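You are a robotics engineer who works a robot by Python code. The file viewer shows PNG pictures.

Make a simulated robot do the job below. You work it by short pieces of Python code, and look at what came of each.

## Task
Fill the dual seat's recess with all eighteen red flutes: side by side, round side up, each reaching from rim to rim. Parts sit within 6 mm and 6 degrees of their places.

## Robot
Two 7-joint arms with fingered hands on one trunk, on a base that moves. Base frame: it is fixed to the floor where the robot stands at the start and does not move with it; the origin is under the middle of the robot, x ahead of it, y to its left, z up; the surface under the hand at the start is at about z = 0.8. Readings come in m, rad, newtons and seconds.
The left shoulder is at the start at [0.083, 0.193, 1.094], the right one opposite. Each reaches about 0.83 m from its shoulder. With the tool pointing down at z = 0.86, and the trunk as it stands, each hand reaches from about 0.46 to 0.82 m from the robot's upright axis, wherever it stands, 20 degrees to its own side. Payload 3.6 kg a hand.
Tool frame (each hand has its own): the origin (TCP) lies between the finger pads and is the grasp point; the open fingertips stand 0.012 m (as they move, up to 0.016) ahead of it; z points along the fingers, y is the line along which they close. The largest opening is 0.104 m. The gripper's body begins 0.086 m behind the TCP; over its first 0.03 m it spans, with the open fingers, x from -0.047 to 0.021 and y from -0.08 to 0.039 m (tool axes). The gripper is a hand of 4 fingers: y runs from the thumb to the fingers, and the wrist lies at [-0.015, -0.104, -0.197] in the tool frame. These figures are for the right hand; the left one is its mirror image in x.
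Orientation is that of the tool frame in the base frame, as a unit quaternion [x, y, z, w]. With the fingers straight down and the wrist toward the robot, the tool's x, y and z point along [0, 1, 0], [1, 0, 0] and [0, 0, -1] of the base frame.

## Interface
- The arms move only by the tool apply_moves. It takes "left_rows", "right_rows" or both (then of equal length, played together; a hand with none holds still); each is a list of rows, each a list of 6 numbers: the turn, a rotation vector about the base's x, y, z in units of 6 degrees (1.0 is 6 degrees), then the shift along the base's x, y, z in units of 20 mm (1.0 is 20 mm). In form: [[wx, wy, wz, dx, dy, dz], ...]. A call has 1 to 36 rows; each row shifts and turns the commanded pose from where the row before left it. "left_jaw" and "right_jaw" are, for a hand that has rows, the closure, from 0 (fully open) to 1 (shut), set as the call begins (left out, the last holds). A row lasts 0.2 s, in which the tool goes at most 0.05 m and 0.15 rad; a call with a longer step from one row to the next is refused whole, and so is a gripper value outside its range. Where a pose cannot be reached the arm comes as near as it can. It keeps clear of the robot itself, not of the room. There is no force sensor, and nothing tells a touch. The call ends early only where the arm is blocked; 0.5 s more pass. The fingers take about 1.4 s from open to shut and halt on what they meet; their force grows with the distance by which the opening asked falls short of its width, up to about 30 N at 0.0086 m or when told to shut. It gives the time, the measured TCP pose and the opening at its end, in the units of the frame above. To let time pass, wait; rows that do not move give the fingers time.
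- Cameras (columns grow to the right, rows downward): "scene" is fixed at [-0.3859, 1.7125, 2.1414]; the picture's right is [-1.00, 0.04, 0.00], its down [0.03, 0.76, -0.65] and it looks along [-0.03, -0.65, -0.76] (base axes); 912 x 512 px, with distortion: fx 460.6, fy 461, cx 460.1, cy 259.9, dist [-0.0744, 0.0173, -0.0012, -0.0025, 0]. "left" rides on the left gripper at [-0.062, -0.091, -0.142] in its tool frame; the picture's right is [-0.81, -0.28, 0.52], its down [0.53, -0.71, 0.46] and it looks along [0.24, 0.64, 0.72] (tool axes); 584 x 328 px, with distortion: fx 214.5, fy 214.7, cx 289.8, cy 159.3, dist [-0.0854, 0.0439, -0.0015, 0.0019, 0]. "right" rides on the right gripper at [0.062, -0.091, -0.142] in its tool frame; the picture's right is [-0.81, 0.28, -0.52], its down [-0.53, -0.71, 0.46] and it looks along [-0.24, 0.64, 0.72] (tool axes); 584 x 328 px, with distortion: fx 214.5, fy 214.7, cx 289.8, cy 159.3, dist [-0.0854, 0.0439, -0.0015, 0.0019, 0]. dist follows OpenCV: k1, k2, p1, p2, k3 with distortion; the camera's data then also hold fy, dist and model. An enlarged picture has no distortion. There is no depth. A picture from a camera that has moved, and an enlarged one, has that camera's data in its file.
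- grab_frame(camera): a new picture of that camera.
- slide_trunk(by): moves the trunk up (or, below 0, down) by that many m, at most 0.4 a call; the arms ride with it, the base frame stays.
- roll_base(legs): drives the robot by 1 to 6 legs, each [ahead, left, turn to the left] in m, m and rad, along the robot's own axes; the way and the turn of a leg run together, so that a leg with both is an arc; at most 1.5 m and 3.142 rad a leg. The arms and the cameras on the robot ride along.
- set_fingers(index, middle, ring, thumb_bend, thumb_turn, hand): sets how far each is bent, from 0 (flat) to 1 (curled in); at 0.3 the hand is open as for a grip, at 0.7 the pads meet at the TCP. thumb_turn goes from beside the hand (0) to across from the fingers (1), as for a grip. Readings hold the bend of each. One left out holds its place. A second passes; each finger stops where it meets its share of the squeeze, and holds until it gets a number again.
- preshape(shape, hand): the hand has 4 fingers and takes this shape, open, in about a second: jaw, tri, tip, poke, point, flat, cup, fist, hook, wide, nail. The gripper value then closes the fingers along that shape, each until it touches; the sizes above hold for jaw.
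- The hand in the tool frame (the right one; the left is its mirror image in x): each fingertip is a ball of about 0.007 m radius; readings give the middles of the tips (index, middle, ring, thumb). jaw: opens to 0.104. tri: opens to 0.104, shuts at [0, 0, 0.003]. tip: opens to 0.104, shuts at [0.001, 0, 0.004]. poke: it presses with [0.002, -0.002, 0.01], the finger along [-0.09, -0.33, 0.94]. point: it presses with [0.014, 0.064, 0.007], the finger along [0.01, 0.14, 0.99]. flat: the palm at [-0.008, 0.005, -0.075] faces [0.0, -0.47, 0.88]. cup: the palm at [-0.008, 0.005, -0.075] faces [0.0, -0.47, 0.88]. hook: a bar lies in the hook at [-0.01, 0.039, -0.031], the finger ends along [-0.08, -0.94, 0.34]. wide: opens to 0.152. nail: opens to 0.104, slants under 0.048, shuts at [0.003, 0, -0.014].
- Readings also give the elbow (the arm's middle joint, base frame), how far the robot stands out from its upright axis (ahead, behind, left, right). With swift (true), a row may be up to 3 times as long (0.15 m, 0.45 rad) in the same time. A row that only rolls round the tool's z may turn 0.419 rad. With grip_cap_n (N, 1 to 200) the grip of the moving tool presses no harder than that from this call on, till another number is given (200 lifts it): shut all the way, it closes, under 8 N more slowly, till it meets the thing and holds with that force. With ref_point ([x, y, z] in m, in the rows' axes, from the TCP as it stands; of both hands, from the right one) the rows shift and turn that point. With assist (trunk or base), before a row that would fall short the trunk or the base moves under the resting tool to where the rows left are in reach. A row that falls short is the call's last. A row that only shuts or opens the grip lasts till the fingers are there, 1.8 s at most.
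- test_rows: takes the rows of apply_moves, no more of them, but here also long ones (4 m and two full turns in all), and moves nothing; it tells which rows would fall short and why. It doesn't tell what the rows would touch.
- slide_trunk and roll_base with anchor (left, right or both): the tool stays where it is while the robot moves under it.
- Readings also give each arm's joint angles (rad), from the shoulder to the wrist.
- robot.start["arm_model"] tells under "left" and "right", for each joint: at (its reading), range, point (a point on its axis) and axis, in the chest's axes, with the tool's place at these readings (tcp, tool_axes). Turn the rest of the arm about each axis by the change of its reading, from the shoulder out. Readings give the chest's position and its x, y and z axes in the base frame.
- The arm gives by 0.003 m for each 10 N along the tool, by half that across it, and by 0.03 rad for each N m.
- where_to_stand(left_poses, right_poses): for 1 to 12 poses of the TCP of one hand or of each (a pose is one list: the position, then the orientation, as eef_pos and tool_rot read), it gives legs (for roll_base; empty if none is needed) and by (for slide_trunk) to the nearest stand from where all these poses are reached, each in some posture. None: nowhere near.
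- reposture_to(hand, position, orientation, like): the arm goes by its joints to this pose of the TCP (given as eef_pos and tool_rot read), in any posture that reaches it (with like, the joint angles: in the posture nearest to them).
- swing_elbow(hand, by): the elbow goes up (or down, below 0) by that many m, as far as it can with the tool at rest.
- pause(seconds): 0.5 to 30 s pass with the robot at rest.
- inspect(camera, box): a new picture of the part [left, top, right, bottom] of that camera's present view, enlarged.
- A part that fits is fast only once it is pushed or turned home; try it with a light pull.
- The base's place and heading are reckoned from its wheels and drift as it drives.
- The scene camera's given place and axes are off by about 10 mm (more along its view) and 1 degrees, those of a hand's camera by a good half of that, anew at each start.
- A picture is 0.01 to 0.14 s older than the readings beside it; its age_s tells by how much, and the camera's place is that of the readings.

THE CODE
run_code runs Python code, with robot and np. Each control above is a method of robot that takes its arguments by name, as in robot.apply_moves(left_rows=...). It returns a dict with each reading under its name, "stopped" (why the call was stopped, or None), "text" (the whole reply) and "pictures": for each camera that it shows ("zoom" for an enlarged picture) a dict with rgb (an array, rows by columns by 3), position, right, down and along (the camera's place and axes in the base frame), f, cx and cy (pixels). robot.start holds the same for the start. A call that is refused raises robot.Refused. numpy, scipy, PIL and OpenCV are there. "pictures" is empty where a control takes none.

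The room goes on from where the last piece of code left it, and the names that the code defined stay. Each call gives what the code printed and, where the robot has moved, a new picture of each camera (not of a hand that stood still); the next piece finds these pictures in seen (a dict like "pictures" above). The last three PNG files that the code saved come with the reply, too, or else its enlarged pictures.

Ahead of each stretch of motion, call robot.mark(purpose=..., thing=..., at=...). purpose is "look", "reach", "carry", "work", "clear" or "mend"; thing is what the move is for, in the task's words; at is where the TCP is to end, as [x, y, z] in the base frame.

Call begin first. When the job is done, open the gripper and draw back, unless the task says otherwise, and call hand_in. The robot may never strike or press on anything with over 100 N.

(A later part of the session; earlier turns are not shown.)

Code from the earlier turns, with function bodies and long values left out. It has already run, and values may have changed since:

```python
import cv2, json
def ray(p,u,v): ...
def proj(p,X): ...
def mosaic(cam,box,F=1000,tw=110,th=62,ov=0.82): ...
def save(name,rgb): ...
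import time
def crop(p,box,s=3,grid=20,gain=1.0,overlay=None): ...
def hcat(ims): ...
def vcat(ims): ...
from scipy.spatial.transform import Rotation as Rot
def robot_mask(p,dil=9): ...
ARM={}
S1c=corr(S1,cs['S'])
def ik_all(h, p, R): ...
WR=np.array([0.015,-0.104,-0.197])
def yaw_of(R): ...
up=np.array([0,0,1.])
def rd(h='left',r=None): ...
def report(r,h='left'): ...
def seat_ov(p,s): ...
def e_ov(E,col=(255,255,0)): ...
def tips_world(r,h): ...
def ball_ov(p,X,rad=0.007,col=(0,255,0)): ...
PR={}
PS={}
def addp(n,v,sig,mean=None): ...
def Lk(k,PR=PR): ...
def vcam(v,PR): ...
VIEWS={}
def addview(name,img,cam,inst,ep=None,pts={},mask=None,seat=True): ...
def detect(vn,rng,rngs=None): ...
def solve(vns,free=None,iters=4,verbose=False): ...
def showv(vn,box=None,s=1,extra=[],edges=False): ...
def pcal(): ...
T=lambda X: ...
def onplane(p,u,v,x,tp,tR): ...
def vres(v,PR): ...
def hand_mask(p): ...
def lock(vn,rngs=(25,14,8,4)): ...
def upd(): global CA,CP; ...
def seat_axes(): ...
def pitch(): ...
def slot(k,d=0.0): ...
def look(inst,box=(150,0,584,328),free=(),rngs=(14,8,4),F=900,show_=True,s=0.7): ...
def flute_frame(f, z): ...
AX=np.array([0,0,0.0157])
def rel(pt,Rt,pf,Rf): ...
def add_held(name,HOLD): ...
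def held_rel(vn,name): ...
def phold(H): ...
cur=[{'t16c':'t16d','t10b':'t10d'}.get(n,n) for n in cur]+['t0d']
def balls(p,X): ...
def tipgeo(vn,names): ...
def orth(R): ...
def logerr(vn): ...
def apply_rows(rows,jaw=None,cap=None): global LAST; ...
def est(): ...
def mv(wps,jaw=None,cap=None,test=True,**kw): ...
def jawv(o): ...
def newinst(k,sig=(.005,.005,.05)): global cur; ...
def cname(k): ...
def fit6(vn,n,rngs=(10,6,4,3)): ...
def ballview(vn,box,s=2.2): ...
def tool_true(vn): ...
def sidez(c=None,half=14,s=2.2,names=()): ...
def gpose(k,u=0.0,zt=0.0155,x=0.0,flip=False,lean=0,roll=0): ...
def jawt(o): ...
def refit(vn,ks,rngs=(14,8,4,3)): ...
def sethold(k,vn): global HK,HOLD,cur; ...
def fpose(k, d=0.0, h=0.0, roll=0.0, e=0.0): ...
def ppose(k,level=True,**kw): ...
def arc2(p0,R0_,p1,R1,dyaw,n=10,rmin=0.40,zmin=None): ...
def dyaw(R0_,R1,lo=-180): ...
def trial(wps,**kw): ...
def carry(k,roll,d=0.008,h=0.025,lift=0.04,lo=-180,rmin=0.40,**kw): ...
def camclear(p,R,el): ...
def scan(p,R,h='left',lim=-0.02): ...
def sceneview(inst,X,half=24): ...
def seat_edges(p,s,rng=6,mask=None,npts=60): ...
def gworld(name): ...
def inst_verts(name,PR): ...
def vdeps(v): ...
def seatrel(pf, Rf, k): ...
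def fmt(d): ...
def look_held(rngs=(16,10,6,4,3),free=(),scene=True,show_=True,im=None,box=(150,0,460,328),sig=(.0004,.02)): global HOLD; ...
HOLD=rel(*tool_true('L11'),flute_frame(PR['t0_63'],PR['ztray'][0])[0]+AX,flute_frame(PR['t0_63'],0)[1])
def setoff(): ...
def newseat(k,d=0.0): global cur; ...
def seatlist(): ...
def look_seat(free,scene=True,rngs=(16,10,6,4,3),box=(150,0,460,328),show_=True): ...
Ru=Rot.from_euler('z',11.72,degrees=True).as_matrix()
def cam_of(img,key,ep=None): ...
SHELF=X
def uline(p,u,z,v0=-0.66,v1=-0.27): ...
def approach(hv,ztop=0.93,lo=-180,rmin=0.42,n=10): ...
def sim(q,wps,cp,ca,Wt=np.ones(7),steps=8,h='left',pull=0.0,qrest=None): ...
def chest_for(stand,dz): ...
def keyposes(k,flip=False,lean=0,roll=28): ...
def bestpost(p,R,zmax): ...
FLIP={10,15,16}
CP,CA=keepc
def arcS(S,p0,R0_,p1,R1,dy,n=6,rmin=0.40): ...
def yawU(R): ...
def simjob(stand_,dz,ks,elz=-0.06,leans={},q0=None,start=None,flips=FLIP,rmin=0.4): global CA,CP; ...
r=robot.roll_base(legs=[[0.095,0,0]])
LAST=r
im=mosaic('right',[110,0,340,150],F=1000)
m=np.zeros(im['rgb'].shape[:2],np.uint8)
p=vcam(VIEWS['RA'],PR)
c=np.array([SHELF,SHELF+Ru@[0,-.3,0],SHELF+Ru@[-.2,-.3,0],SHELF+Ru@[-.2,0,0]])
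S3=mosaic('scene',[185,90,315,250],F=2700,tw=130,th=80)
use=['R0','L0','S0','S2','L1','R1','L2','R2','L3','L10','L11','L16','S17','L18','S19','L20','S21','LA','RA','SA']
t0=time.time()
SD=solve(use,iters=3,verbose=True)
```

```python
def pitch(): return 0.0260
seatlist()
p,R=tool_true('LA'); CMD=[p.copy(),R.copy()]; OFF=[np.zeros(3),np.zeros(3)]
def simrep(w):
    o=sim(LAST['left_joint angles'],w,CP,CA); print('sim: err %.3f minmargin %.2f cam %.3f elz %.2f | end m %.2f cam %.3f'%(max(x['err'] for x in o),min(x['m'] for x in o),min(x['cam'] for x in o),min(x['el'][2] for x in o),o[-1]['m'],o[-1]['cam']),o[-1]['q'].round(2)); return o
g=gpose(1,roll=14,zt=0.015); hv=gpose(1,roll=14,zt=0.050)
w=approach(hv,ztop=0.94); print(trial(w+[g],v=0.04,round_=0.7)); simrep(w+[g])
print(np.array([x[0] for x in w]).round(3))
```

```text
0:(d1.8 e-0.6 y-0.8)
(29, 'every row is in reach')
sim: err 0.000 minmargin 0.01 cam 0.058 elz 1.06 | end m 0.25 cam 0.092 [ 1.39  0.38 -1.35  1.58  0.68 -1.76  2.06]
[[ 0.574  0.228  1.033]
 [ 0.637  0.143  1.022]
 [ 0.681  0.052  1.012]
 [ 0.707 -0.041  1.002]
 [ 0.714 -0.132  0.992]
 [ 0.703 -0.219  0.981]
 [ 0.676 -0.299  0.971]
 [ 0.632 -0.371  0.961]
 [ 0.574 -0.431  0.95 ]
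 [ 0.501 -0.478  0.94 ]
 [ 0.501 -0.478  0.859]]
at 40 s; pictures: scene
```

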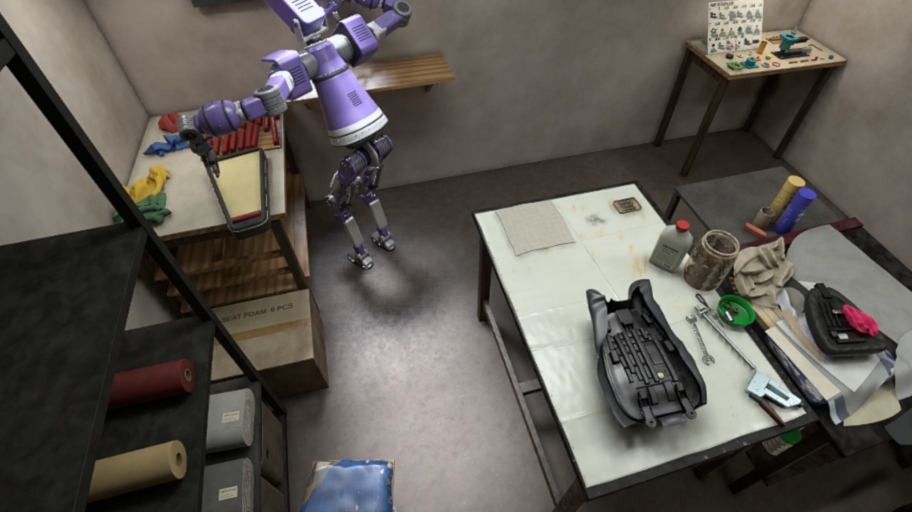

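```python
w=approach(hv,ztop=0.94,rmin=0.34); print(trial(w+[g],v=0.04,round_=0.7)); simrep(w+[g])
r=mv(w,v=[0.045]*10+[0.025],round_=0.7)
vn=look(cur,box=(150,0,584,328),rngs=(20,14,8,4)); logerr(vn); tipgeo(vn,['t1','t17'])
z=robot.inspect(camera='right',box=[215,30,335,140])['pictures']['zoom']; save('b.png',z['rgb'])
zs=sidez(half=25); save('c.png',zs['rgb'])
```

```text
(27, 'every row is in reach')
sim: err 0.000 minmargin 0.00 cam 0.061 elz 1.06 | end m 0.25 cam 0.092 [ 1.38  0.38 -1.34  1.58  0.67 -1.76  2.06]
t 45.4 stopped None left [ 0.4965 -0.4778  0.8602] yaw 11.81 z [-0.239 -0.046 -0.97 ] open 0.0299 q [1.656, 0.412, -1.609, 1.646, 0.948, -1.676, 2.222] chest [0.1201, -0.2141, 1.2281]
  read-target mm [-4.5  0.7  0.8] deg [ 0.2   0.15 -0.07] rows 25
L22 n 550 med 0.21 true-read mm [ 2.3  1.1 -1.1] deg [ 0.06 -0.34  0.04] sd [0.2 0.2 0.2]
  true-cmd mm [-2.2  1.8 -0.3] deg [ 0.27 -0.19 -0.04]
L22 t1 [(21.1, 26.8, np.float64(34.1)), (7.4, 83.6, np.float64(83.9)), (6.2, 92.4, np.float64(92.6)), (-23.2, 39.1, np.float64(45.4))]
L22 t17 [(-29.1, 26.8, np.float64(39.6)), (-42.9, 83.6, np.float64(94.0)), (-44.1, 92.4, np.float64(102.4)), (-73.5, 39.1, np.float64(83.2))]
at 45 s; pictures: scene, left, a.png, b.png, c.png
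```

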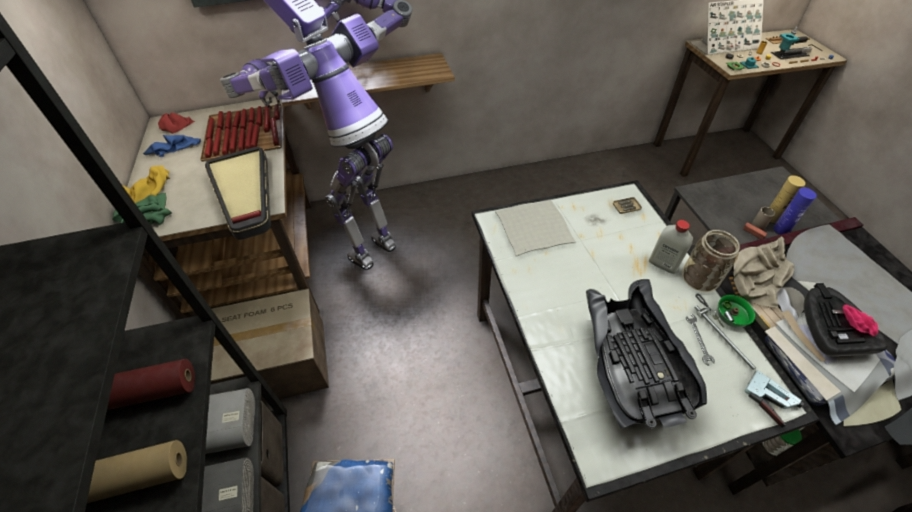

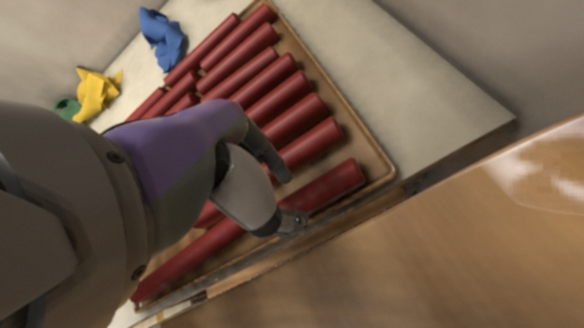

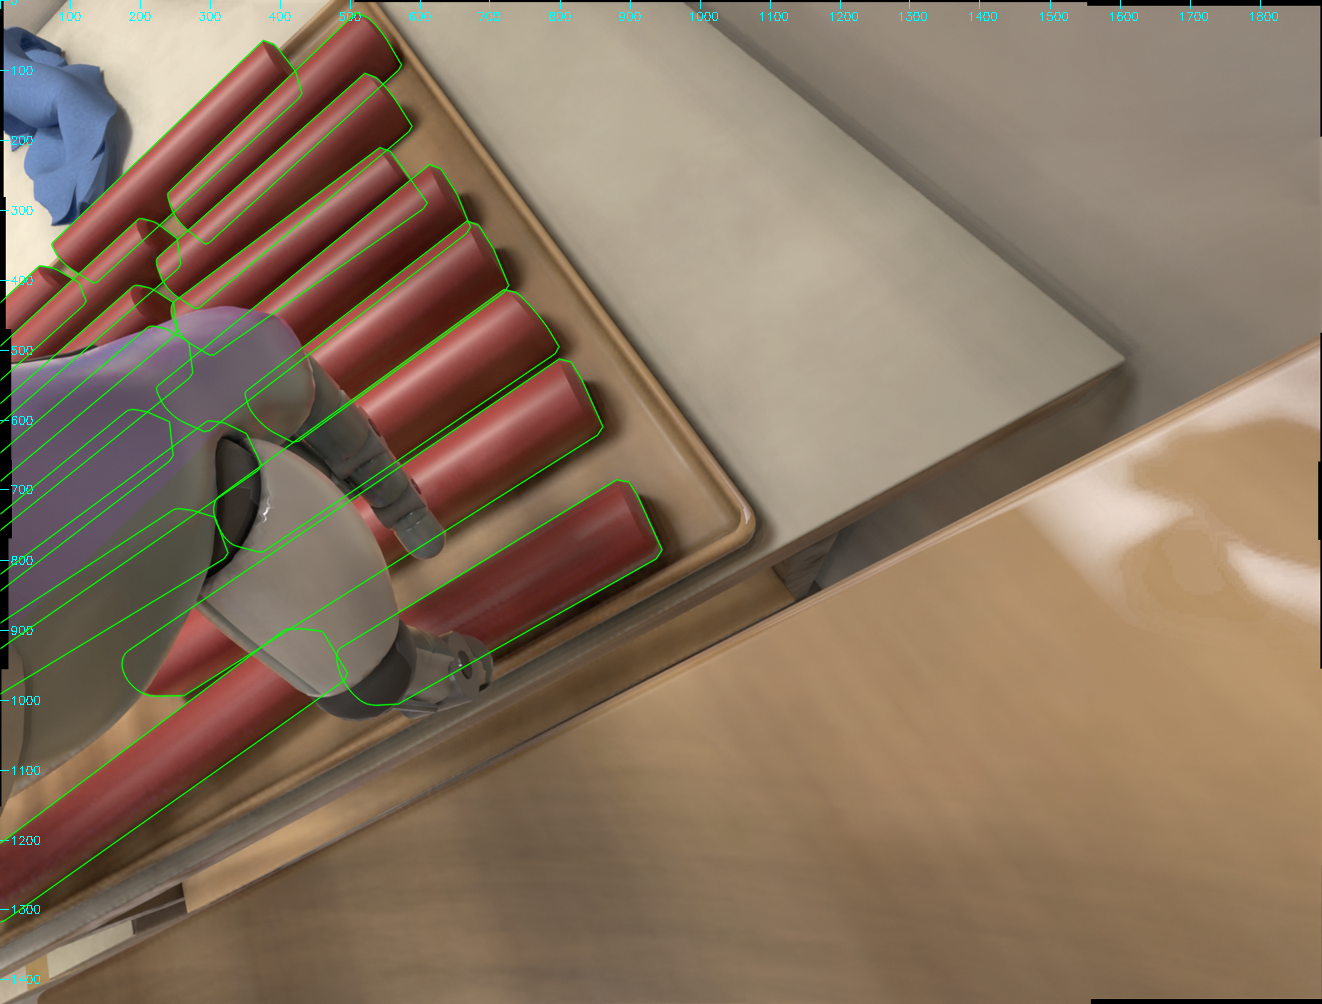

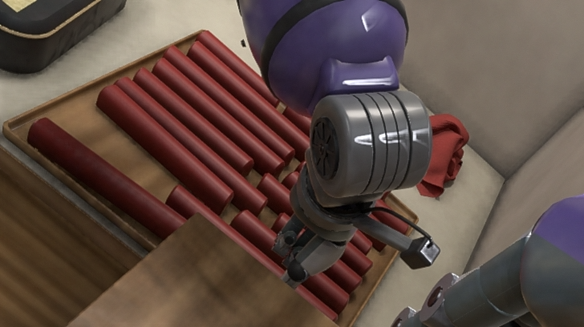

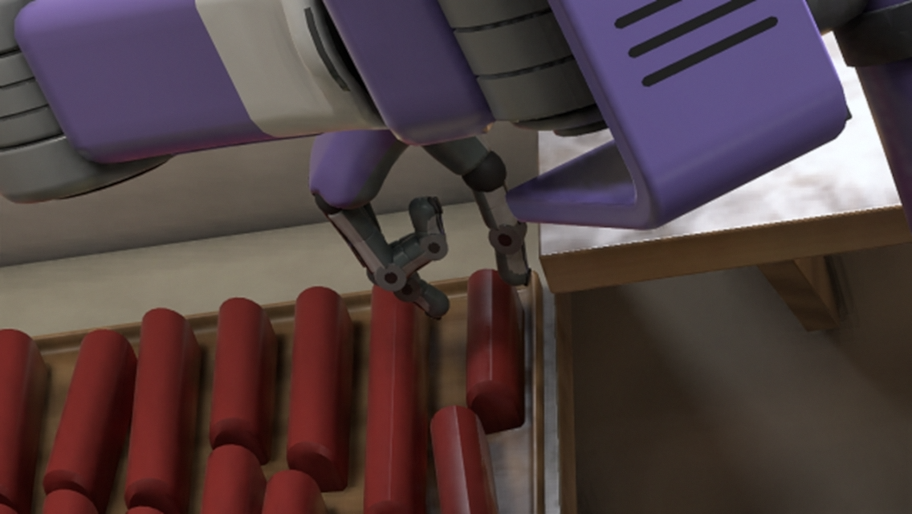

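```python
setoff()
G=lambda **kw: gpose(1,roll=14,**kw)
r=mv([G(zt=0.026),G(zt=0.0255,u=0.0065),G(zt=0.021,u=0.0015),G(zt=0.015)],v=[0.012,0.005,0.006,0.006],ramp=1)
fr=[newinst(1),newinst(17)]
vn=look(cur,box=(150,0,460,328),free=fr,rngs=(25,14,8,4)); logerr(vn); tipgeo(vn,fr)
zs=sidez(half=20); save('c.png',zs['rgb'])
```

```text
t 47.1 stopped None left [ 0.5022 -0.479   0.825 ] yaw 11.76 z [-0.24  -0.053 -0.969] open 0.0299 q [1.595, 0.396, -1.63, 1.578, 0.887, -1.604, 2.21] chest [0.1201, -0.2141, 1.2281]
  read-target mm [ 1.2 -0.5  0.6] deg [-0.21  0.19 -0.03] rows 7
L23 n 507 med 0.22 true-read mm [-0.4  1.  -0.8] deg [-0.11 -0.35 -0.09] sd [0.2 0.2 0.2]
  true-cmd mm [-1.5  2.2 -0.6] deg [-0.05 -0.35 -0.15]
L23 t1_81 [(23.5, -8.3, np.float64(24.9)), (10.1, 48.6, np.float64(49.6)), (8.8, 57.2, np.float64(57.9)), (-20.5, 4.2, np.float64(20.9))]
L23 t17_82 [(-30.5, -8.3, np.float64(31.6)), (-43.6, 48.6, np.float64(65.3)), (-44.5, 57.2, np.float64(72.5)), (-74.5, 4.2, np.float64(74.6))]
at 47 s; pictures: scene, left, a.png, c.png
```

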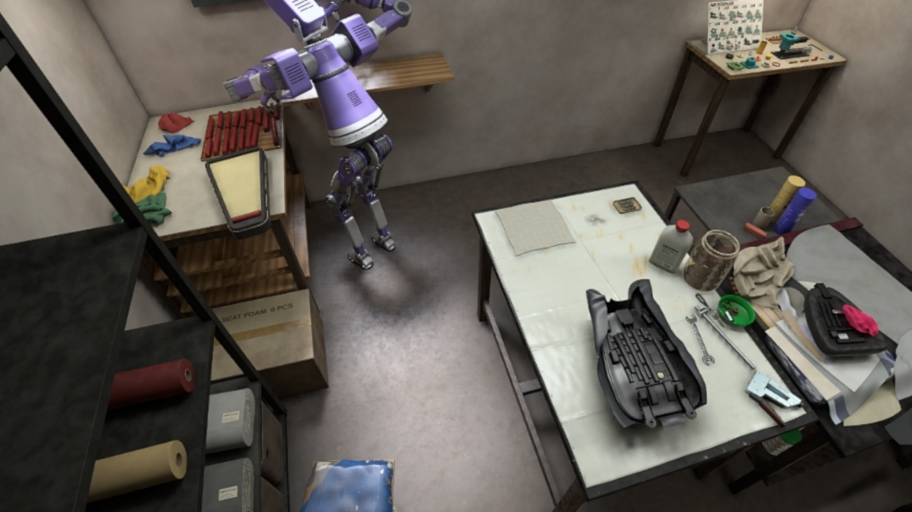

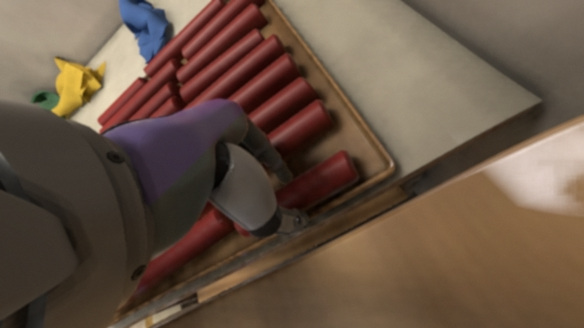

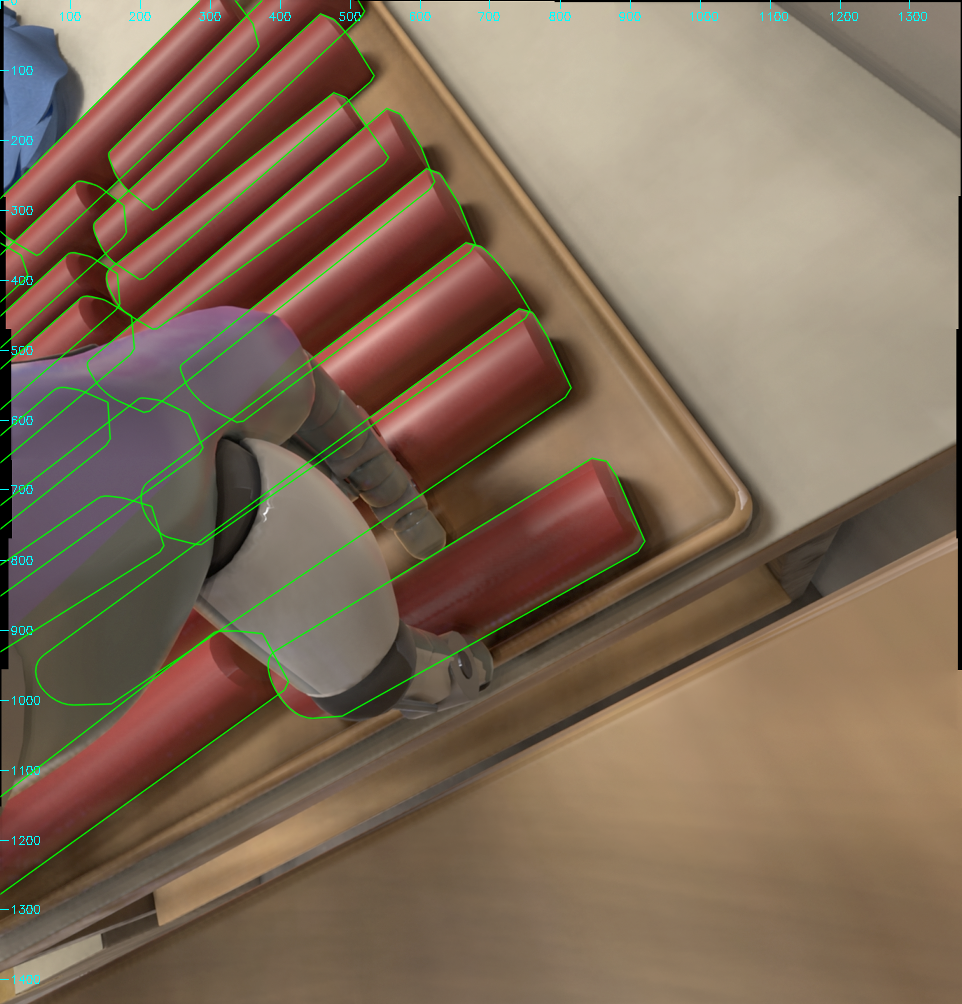

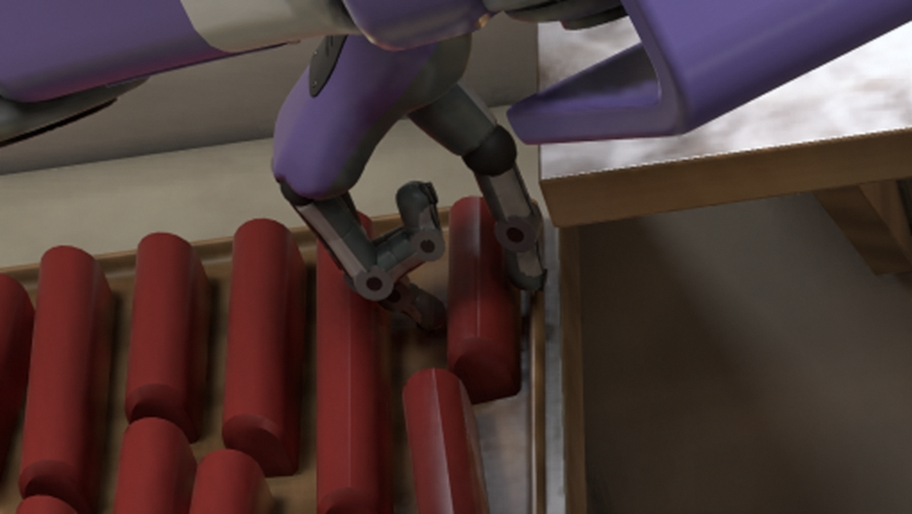

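```python
setoff()
r=apply_rows([[0]*6],jaw=1.0,cap=6); print(r['left_fingertips'])
sethold(1,vn); HOLD=(HOLD[0]+[0,0.0008,0],HOLD[1])
robot.mark(purpose='carry',thing='second red flute',at=[float(a) for a in slot(1)+[0,0,0.02]])
p,R=est(); r=mv([(p+up*0.055+Ru@[0.003,0,0],R)],v=0.016,ramp=1.5); print(r['left_fingertips'])
vn=look_held(rngs=(30,20,12,6,4,3),sig=(.001,.1))
```

```text
t 48.2 stopped None left [ 0.5022 -0.479   0.8252] yaw 11.76 z [-0.24  -0.053 -0.969] open 0.0199 q [1.595, 0.396, -1.63, 1.578, 0.887, -1.604, 2.21] chest [0.1201, -0.2141, 1.2281]
[[-0.0003, 0.0166, 0.004], [0.0086, -0.004, -0.052], [0.0244, -0.0069, -0.0596], [-0.0005, -0.0194, 0.0024]]
hold axis centre mm [-0.8 -2.2  2.3] across [-0.009  0.971 -0.24 ] along [ 1.     0.007 -0.008] up [-0.006 -0.24  -0.971]
t 49.6 stopped None left [ 0.5074 -0.4799  0.8809] yaw 11.76 z [-0.24  -0.053 -0.969] open 0.0193 q [1.693, 0.431, -1.583, 1.665, 0.976, -1.698, 2.203] chest [0.1195, -0.2149, 1.2274]
  read-target mm [ 2.7 -2.5  1.7] deg [0.11 0.35 0.09] rows 5
[[-0.0003, 0.0166, 0.004], [0.01, -0.003, -0.0573], [0.0252, -0.0054, -0.0658], [-0.0005, -0.0194, 0.0024]]
L24 n,med [(530, 0.26), (41, 0.56)] sd [0.2 0.2 0.2]
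  true-cmd mm [-0.4  0.7  1.2] deg [ 0.02 -0.23 -0.07]
hold axis centre mm [-0.6 -1.2  3.8] across [ 0.014  0.919 -0.393] along [ 1.    -0.017 -0.005] up [-0.011 -0.393 -0.919]
  in seat: d=783.6 h=13.1 e=-229.5 roll=-9.1 pitch=0.3 yaw=80.9
at 50 s; pictures: scene, left, a.png
```

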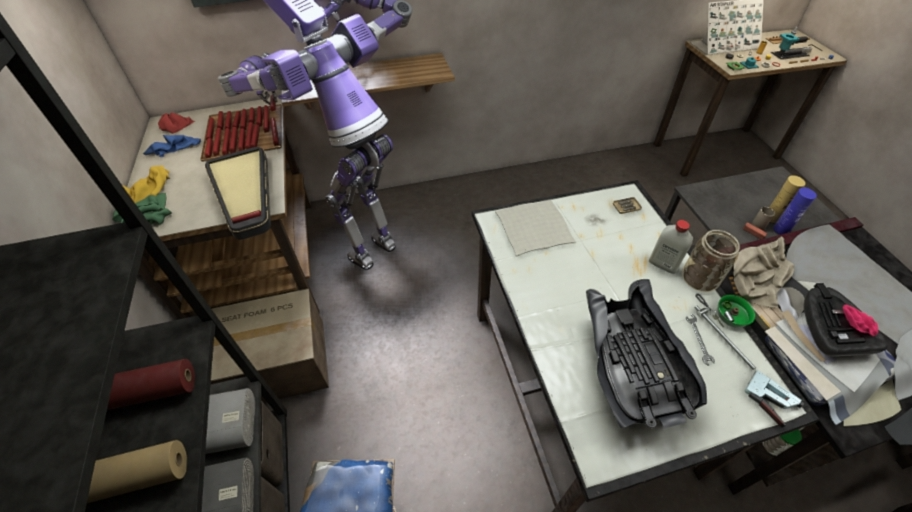

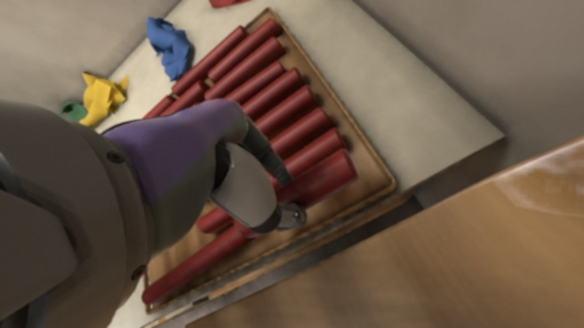

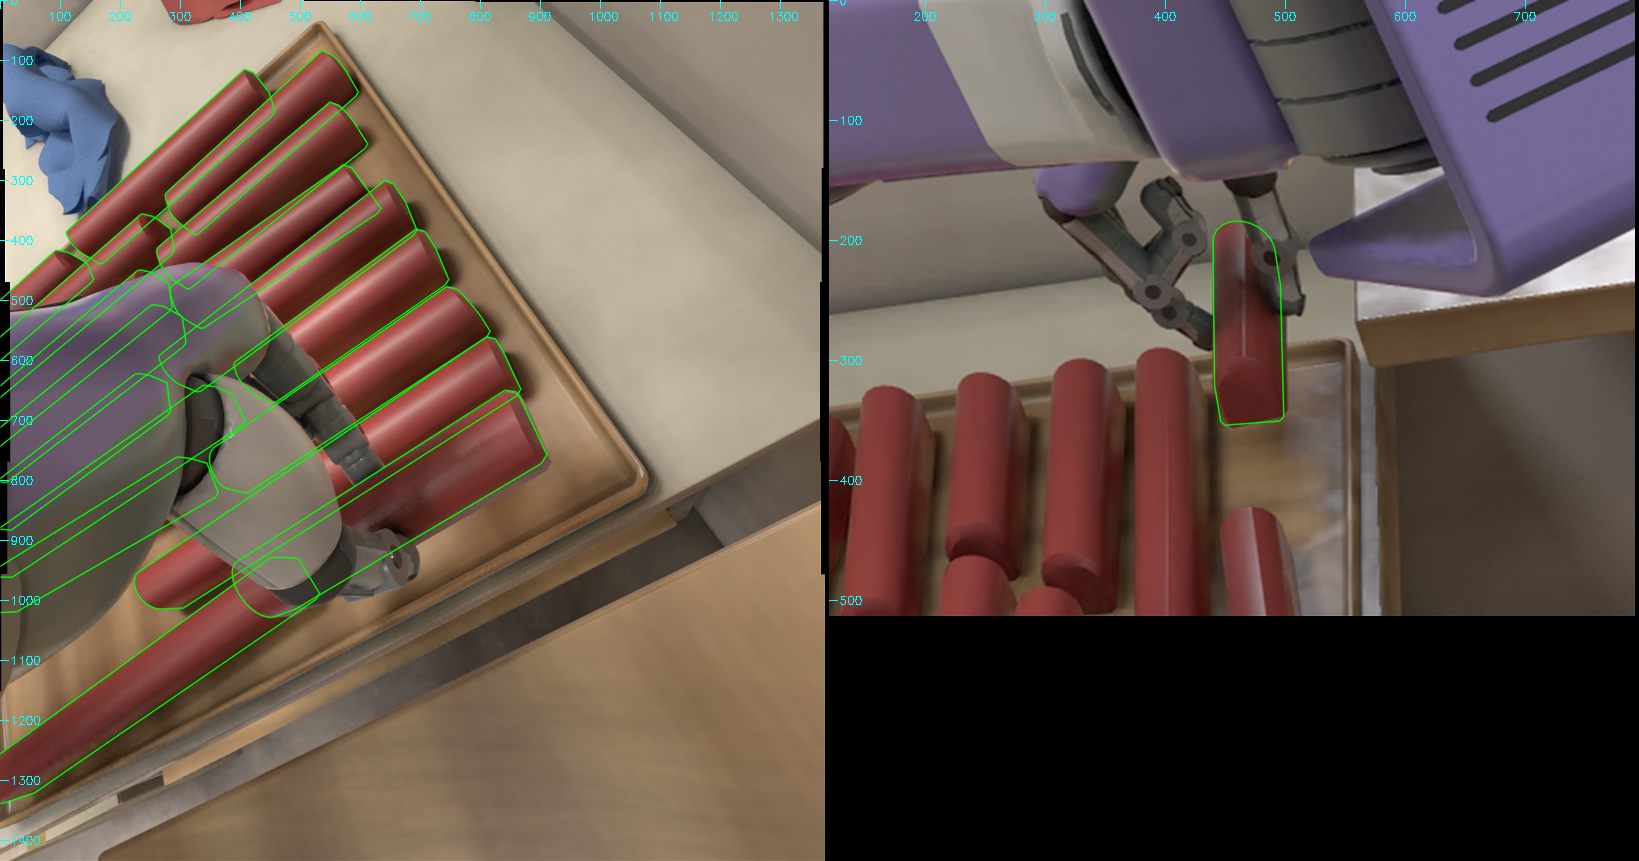

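```python
zs=sidez(rd()[0],half=10)
im=VIEWS[vn]['img']; im0=VIEWS['L23']['img']
save('a.png',vcat([hcat([crop(im,[520,600,960,1060],1.7,gain=1.5),crop(im0,[520,600,960,1060],1.7,gain=1.5)]),crop(zs,[250,50,700,514],1.7,gain=2)]))
```

```text
at 50 s; pictures: a.png
```

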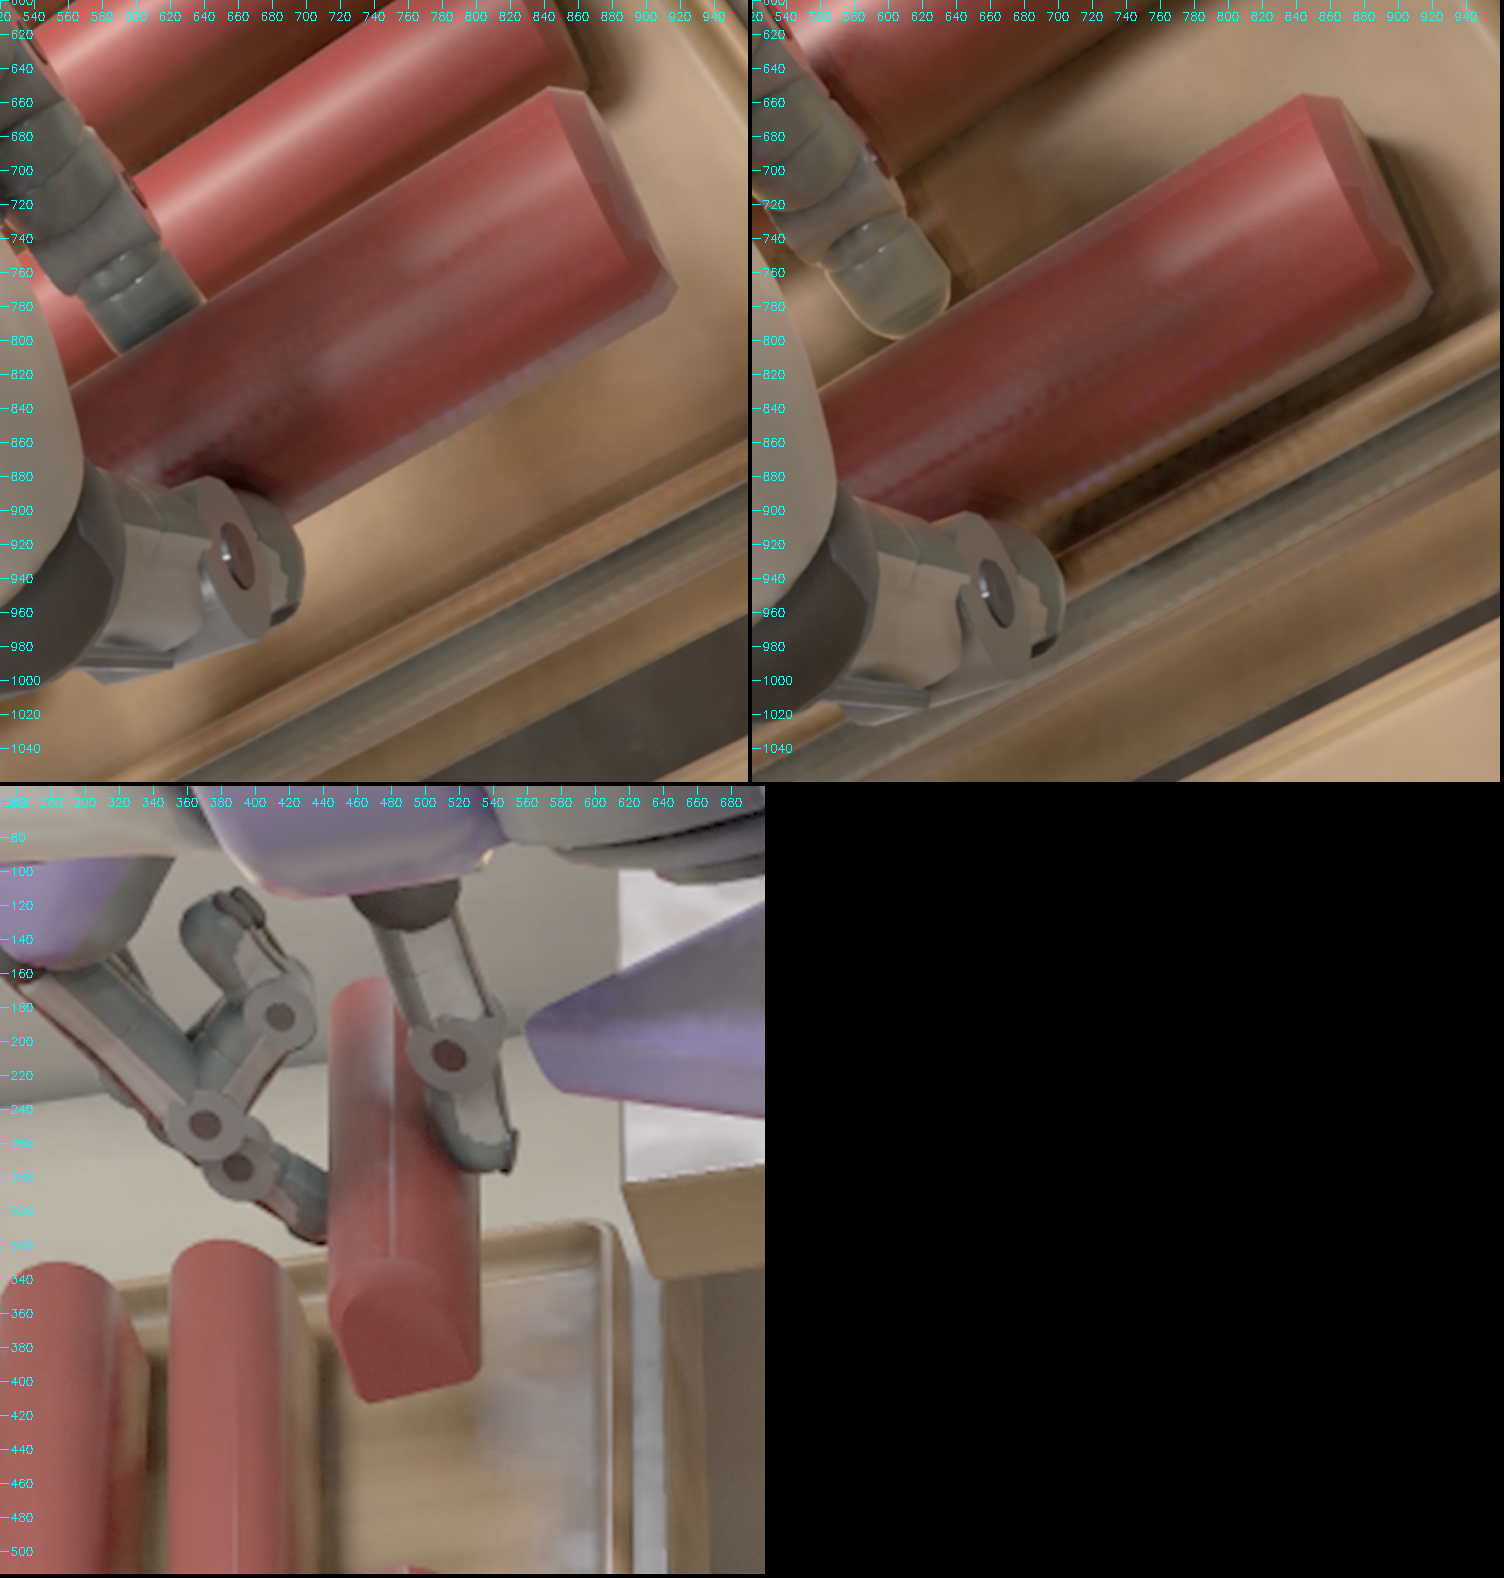

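```python
pf,Rf=flute_frame(PR['t1_81'],PR['ztray'][0]); HOLD=rel(*tool_true('L23'),pf+AX,Rf); HOLD=(HOLD[0]+[0,0.0008,0],HOLD[1])
RAD=np.array([.007,.008])
def tips2(r=None): return np.array((r or LAST)['left_fingertips'])[[0,3]]
def dprev(k):
    a,b=seat_axes(); return -(np.r_[PR[cname(k)][:2],0]-slot(k)*[1,1,0])@a
def clearance(k,pose,tips=None):
    # each tip: (d position along the seat from slot k, height, gap to floor, gap to previous flute)
    a,b=seat_axes(); X=(tips2() if tips is None else tips)@pose[1].T+pose[0]-slot(k); out=[]
    for x,rad in zip(X,RAD):
        dd=-x@a; nb=np.hypot(dd-(dprev(k-1)-pitch()),x[2]-PR['shape'][1])-PR['shape'][0]/2-rad
        out.append((dd,x[2],x[2]-rad,nb))
    return (np.array(out)*1e3).round(1)
print(clearance(1,ppose(1,d=0.008,h=0.003,roll=15)))
def carry(k,roll,d=0.008,h=0.030,lift=0.04,lo=-180,rmin=0.34,ztop=0.925):
    hv=ppose(k,d=d,h=h,roll=roll); p,R=est(); top=(np.r_[hv[0][:2],ztop],hv[1]); p1=np.r_[p[:2],max(p[2]+0.01,lift if lift>0.5 else ztop)]
    return [(p1,R)]+arc2(p1,R,*top,dyaw(R,hv[1],lo),rmin=rmin)+[hv]
w=carry(1,15,d=0.009); simrep(w); print(trial(w+[ppose(1,d=0.0,h=0.003,roll=15)],v=0.04,round_=0.7))
OFF[0]=np.array([-.001,.001,0]); OFF[1]=np.radians([0,-.2,0])
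r=mv(w,v=[0.025]+[0.045]*10+[0.02],round_=0.7); print(r['left_fingertips'])
vn=look_held()
```

```text
[[27.4 11.1  4.1 32.5]
 [-3.3 29.9 21.9  4.6]]
sim: err 0.000 minmargin 0.00 cam 0.073 elz 1.16 | end m 0.02 cam 0.076 [ 1.82  2.54 -1.95  1.52  1.9  -1.11 -1.59]
(27, 'every row is in reach')
t 55.0 stopped None left [0.4396 0.3333 0.9001] yaw -67.81 z [-0.191  0.45  -0.872] open 0.0209 q [1.733, 2.522, -1.991, 1.536, 1.981, -1.033, -1.609] chest [0.1209, -0.2146, 1.2285]
  read-target mm [-3.3  0.  -0.4] deg [0.26 0.28 0.05] rows 25
[[-0.0003, 0.0166, 0.004], [0.01, -0.003, -0.0573], [0.0252, -0.0054, -0.0658], [0.0013, -0.0185, 0.0019]]
L26 n,med [(202, 0.26), (182, 0.19)] sd [0.4 0.3 0.2]
  true-cmd mm [-2.1  0.9 -0.4] deg [-0.17  0.03  0.16]
hold axis centre mm [-0.4 -1.6  2.7] across [-0.015  0.981 -0.193] along [ 1.     0.014 -0.006] up [-0.003 -0.193 -0.981]
  in seat: d=7.5 h=28.9 e=-0.8 roll=17.8 pitch=-0.4 yaw=-0.2
at 55 s; pictures: scene, left, a.png
```

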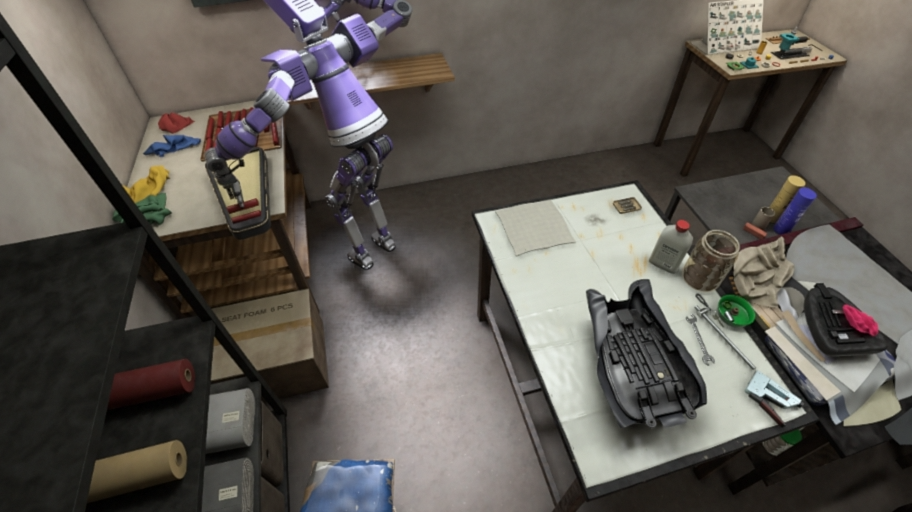

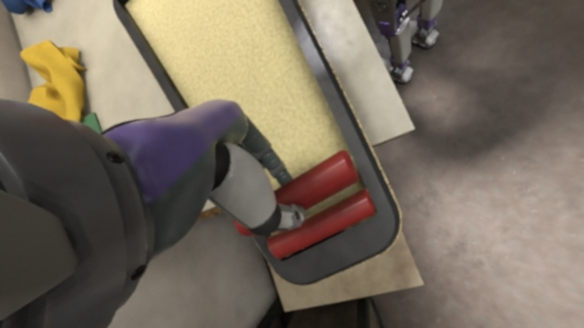

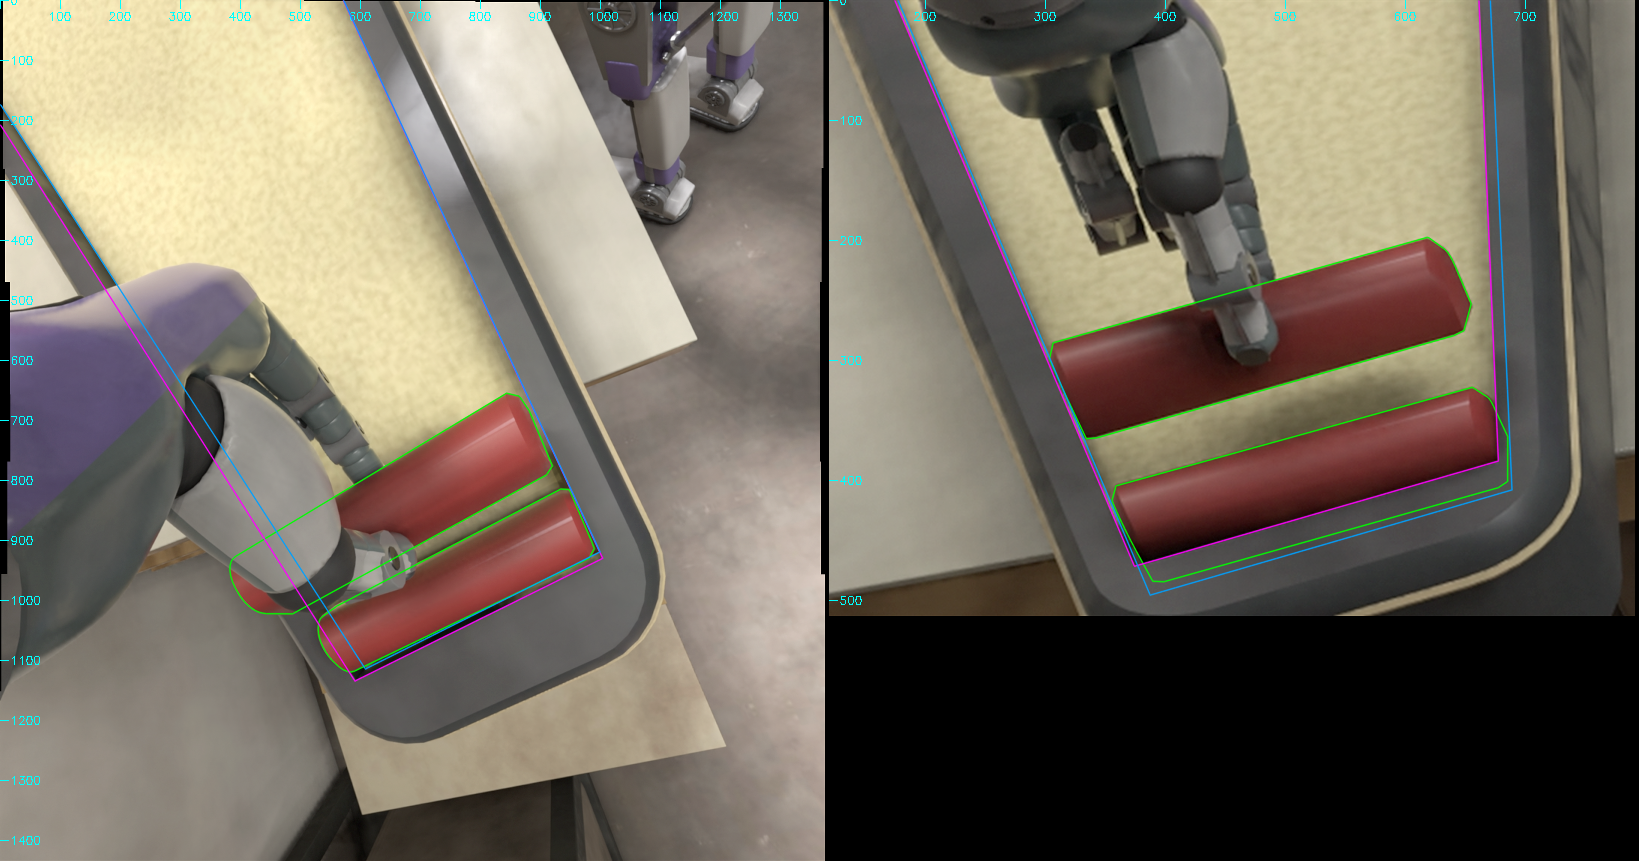

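```python
setoff()
tg=ppose(1,d=0.0075,h=0.002,roll=18); print(clearance(1,tg))
r=mv([tg],v=0.009,ramp=1.2)
p,R=est(); r=mv([(p+up*0.006,R)],jaw=jawv(0.031),n=2,test=False); print(r['left_fingertips'],clearance(1,est()))
n=newseat(1,d=0.008); vn=look_seat([cname(0),n]); print(clearance(1,tool_true(vn)))
```

```text
[[28.2 10.7  3.7 33.2]
 [-1.5 29.7 21.7  6. ]]
t 56.2 stopped None left [0.4442 0.3329 0.8736] yaw -67.36 z [-0.184  0.457 -0.87 ] open 0.0202 q [1.735, 2.47, -2.082, 1.51, 2.014, -0.932, -1.628] chest [0.121, -0.2148, 1.2282]
  read-target mm [ 1.7 -0.4  0.4] deg [ 0.4  -0.05 -0.18] rows 5
t 57.1 stopped None left [0.4427 0.3334 0.8784] yaw -67.36 z [-0.184  0.457 -0.87 ] open 0.0257 q [1.723, 2.477, -2.065, 1.518, 2.018, -0.942, -1.627] chest [0.1209, -0.2148, 1.2282]
  read-target mm [ 0.2  0.1 -0.8] deg [ 0.4  -0.05 -0.18] rows 2
[[-0.0011, 0.0197, 0.0041], [0.01, -0.003, -0.0573], [0.0252, -0.0054, -0.0658], [0.0008, -0.0221, 0.002]] [[30.8 15.1  8.1 35.6]
 [-4.7 37.3 29.3  8.3]]
L28 n,med [(209, 0.18), (127, 0.23)]
  true-cmd mm [ 0.6  0.8 -0.9] deg [-0.11 -0.17  0.08]
0:(d1.4 e-0.8 y-1.0) 1:(d6.2 e0.4 y-0.7)
[[31.9 14.7  7.7 37.2]
 [-3.6 36.9 28.9  9.1]]
at 57 s; pictures: scene, left, a.png
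```

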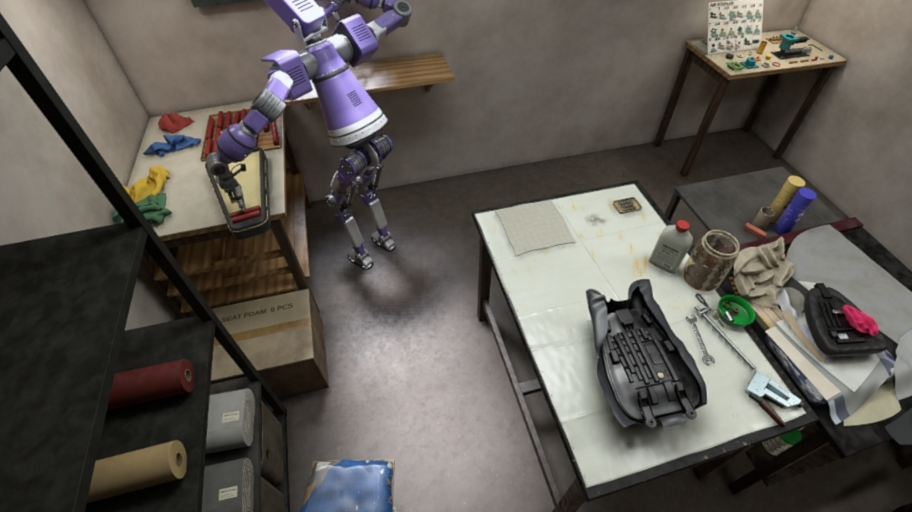

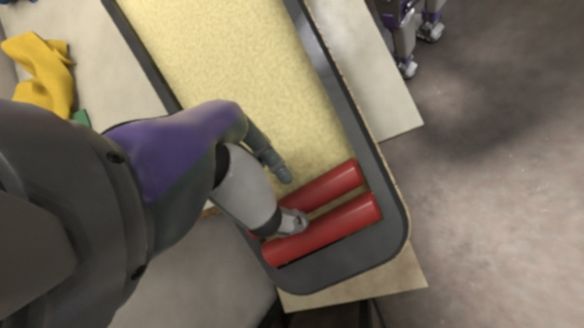

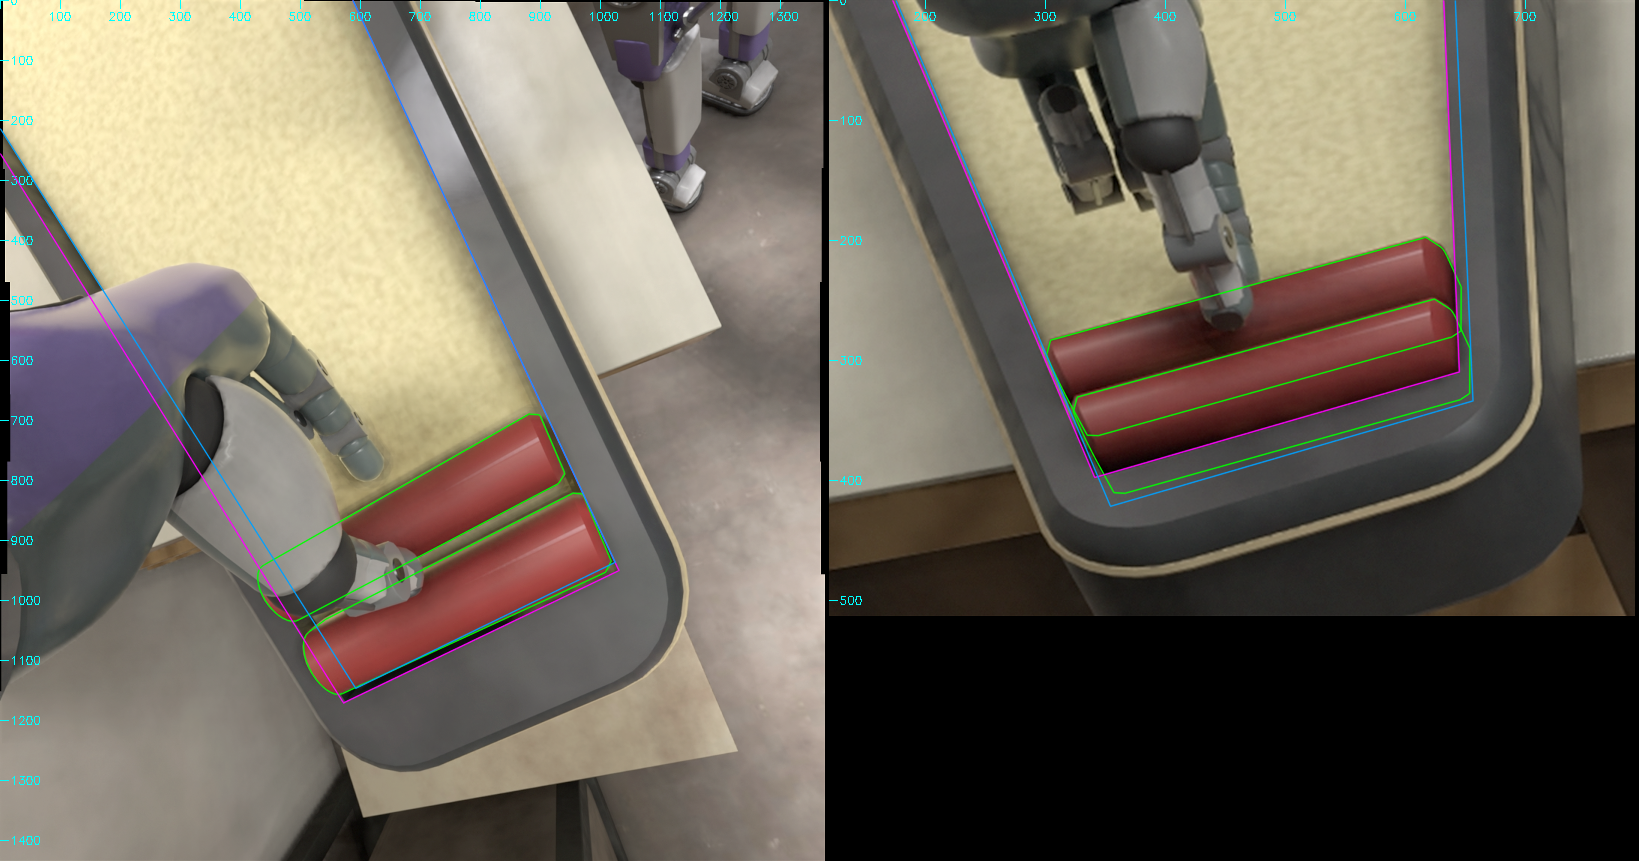

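```python
g_=robot.grab_frame(camera='left'); print(g_.keys()); print(g_['text'][:300])
t_=robot.test_rows(left_rows=[[0]*6]); print(t_['text'])
p,R=tool_true(vn); X=np.array(LAST['left_fingertips'])@R.T+p
save('a.png',hcat([crop(VIEWS[vn]['img'],[520,680,760,1040],3,overlay=balls(vcam(VIEWS[vn],PR),X)),crop(VIEWS['L20']['img'],[520,680,760,1040],3,overlay=balls(vcam(VIEWS['L20'],PR),np.array(VIEWS['L20']['img']['rd']['left_fingertips'])@tool_true('L20')[1].T+tool_true('L20')[0]))]))
```

```text
dict_keys(['stopped', 'text', 'taken', 'pictures'])
taken
every row is in reach
left fingertips at the last pose, as now bent (base frame): [[0.448, 0.316, 0.865], [0.461, 0.312, 0.93], [0.476, 0.317, 0.937], [0.435, 0.353, 0.888]]
at 57 s; pictures: scene, a.png
```

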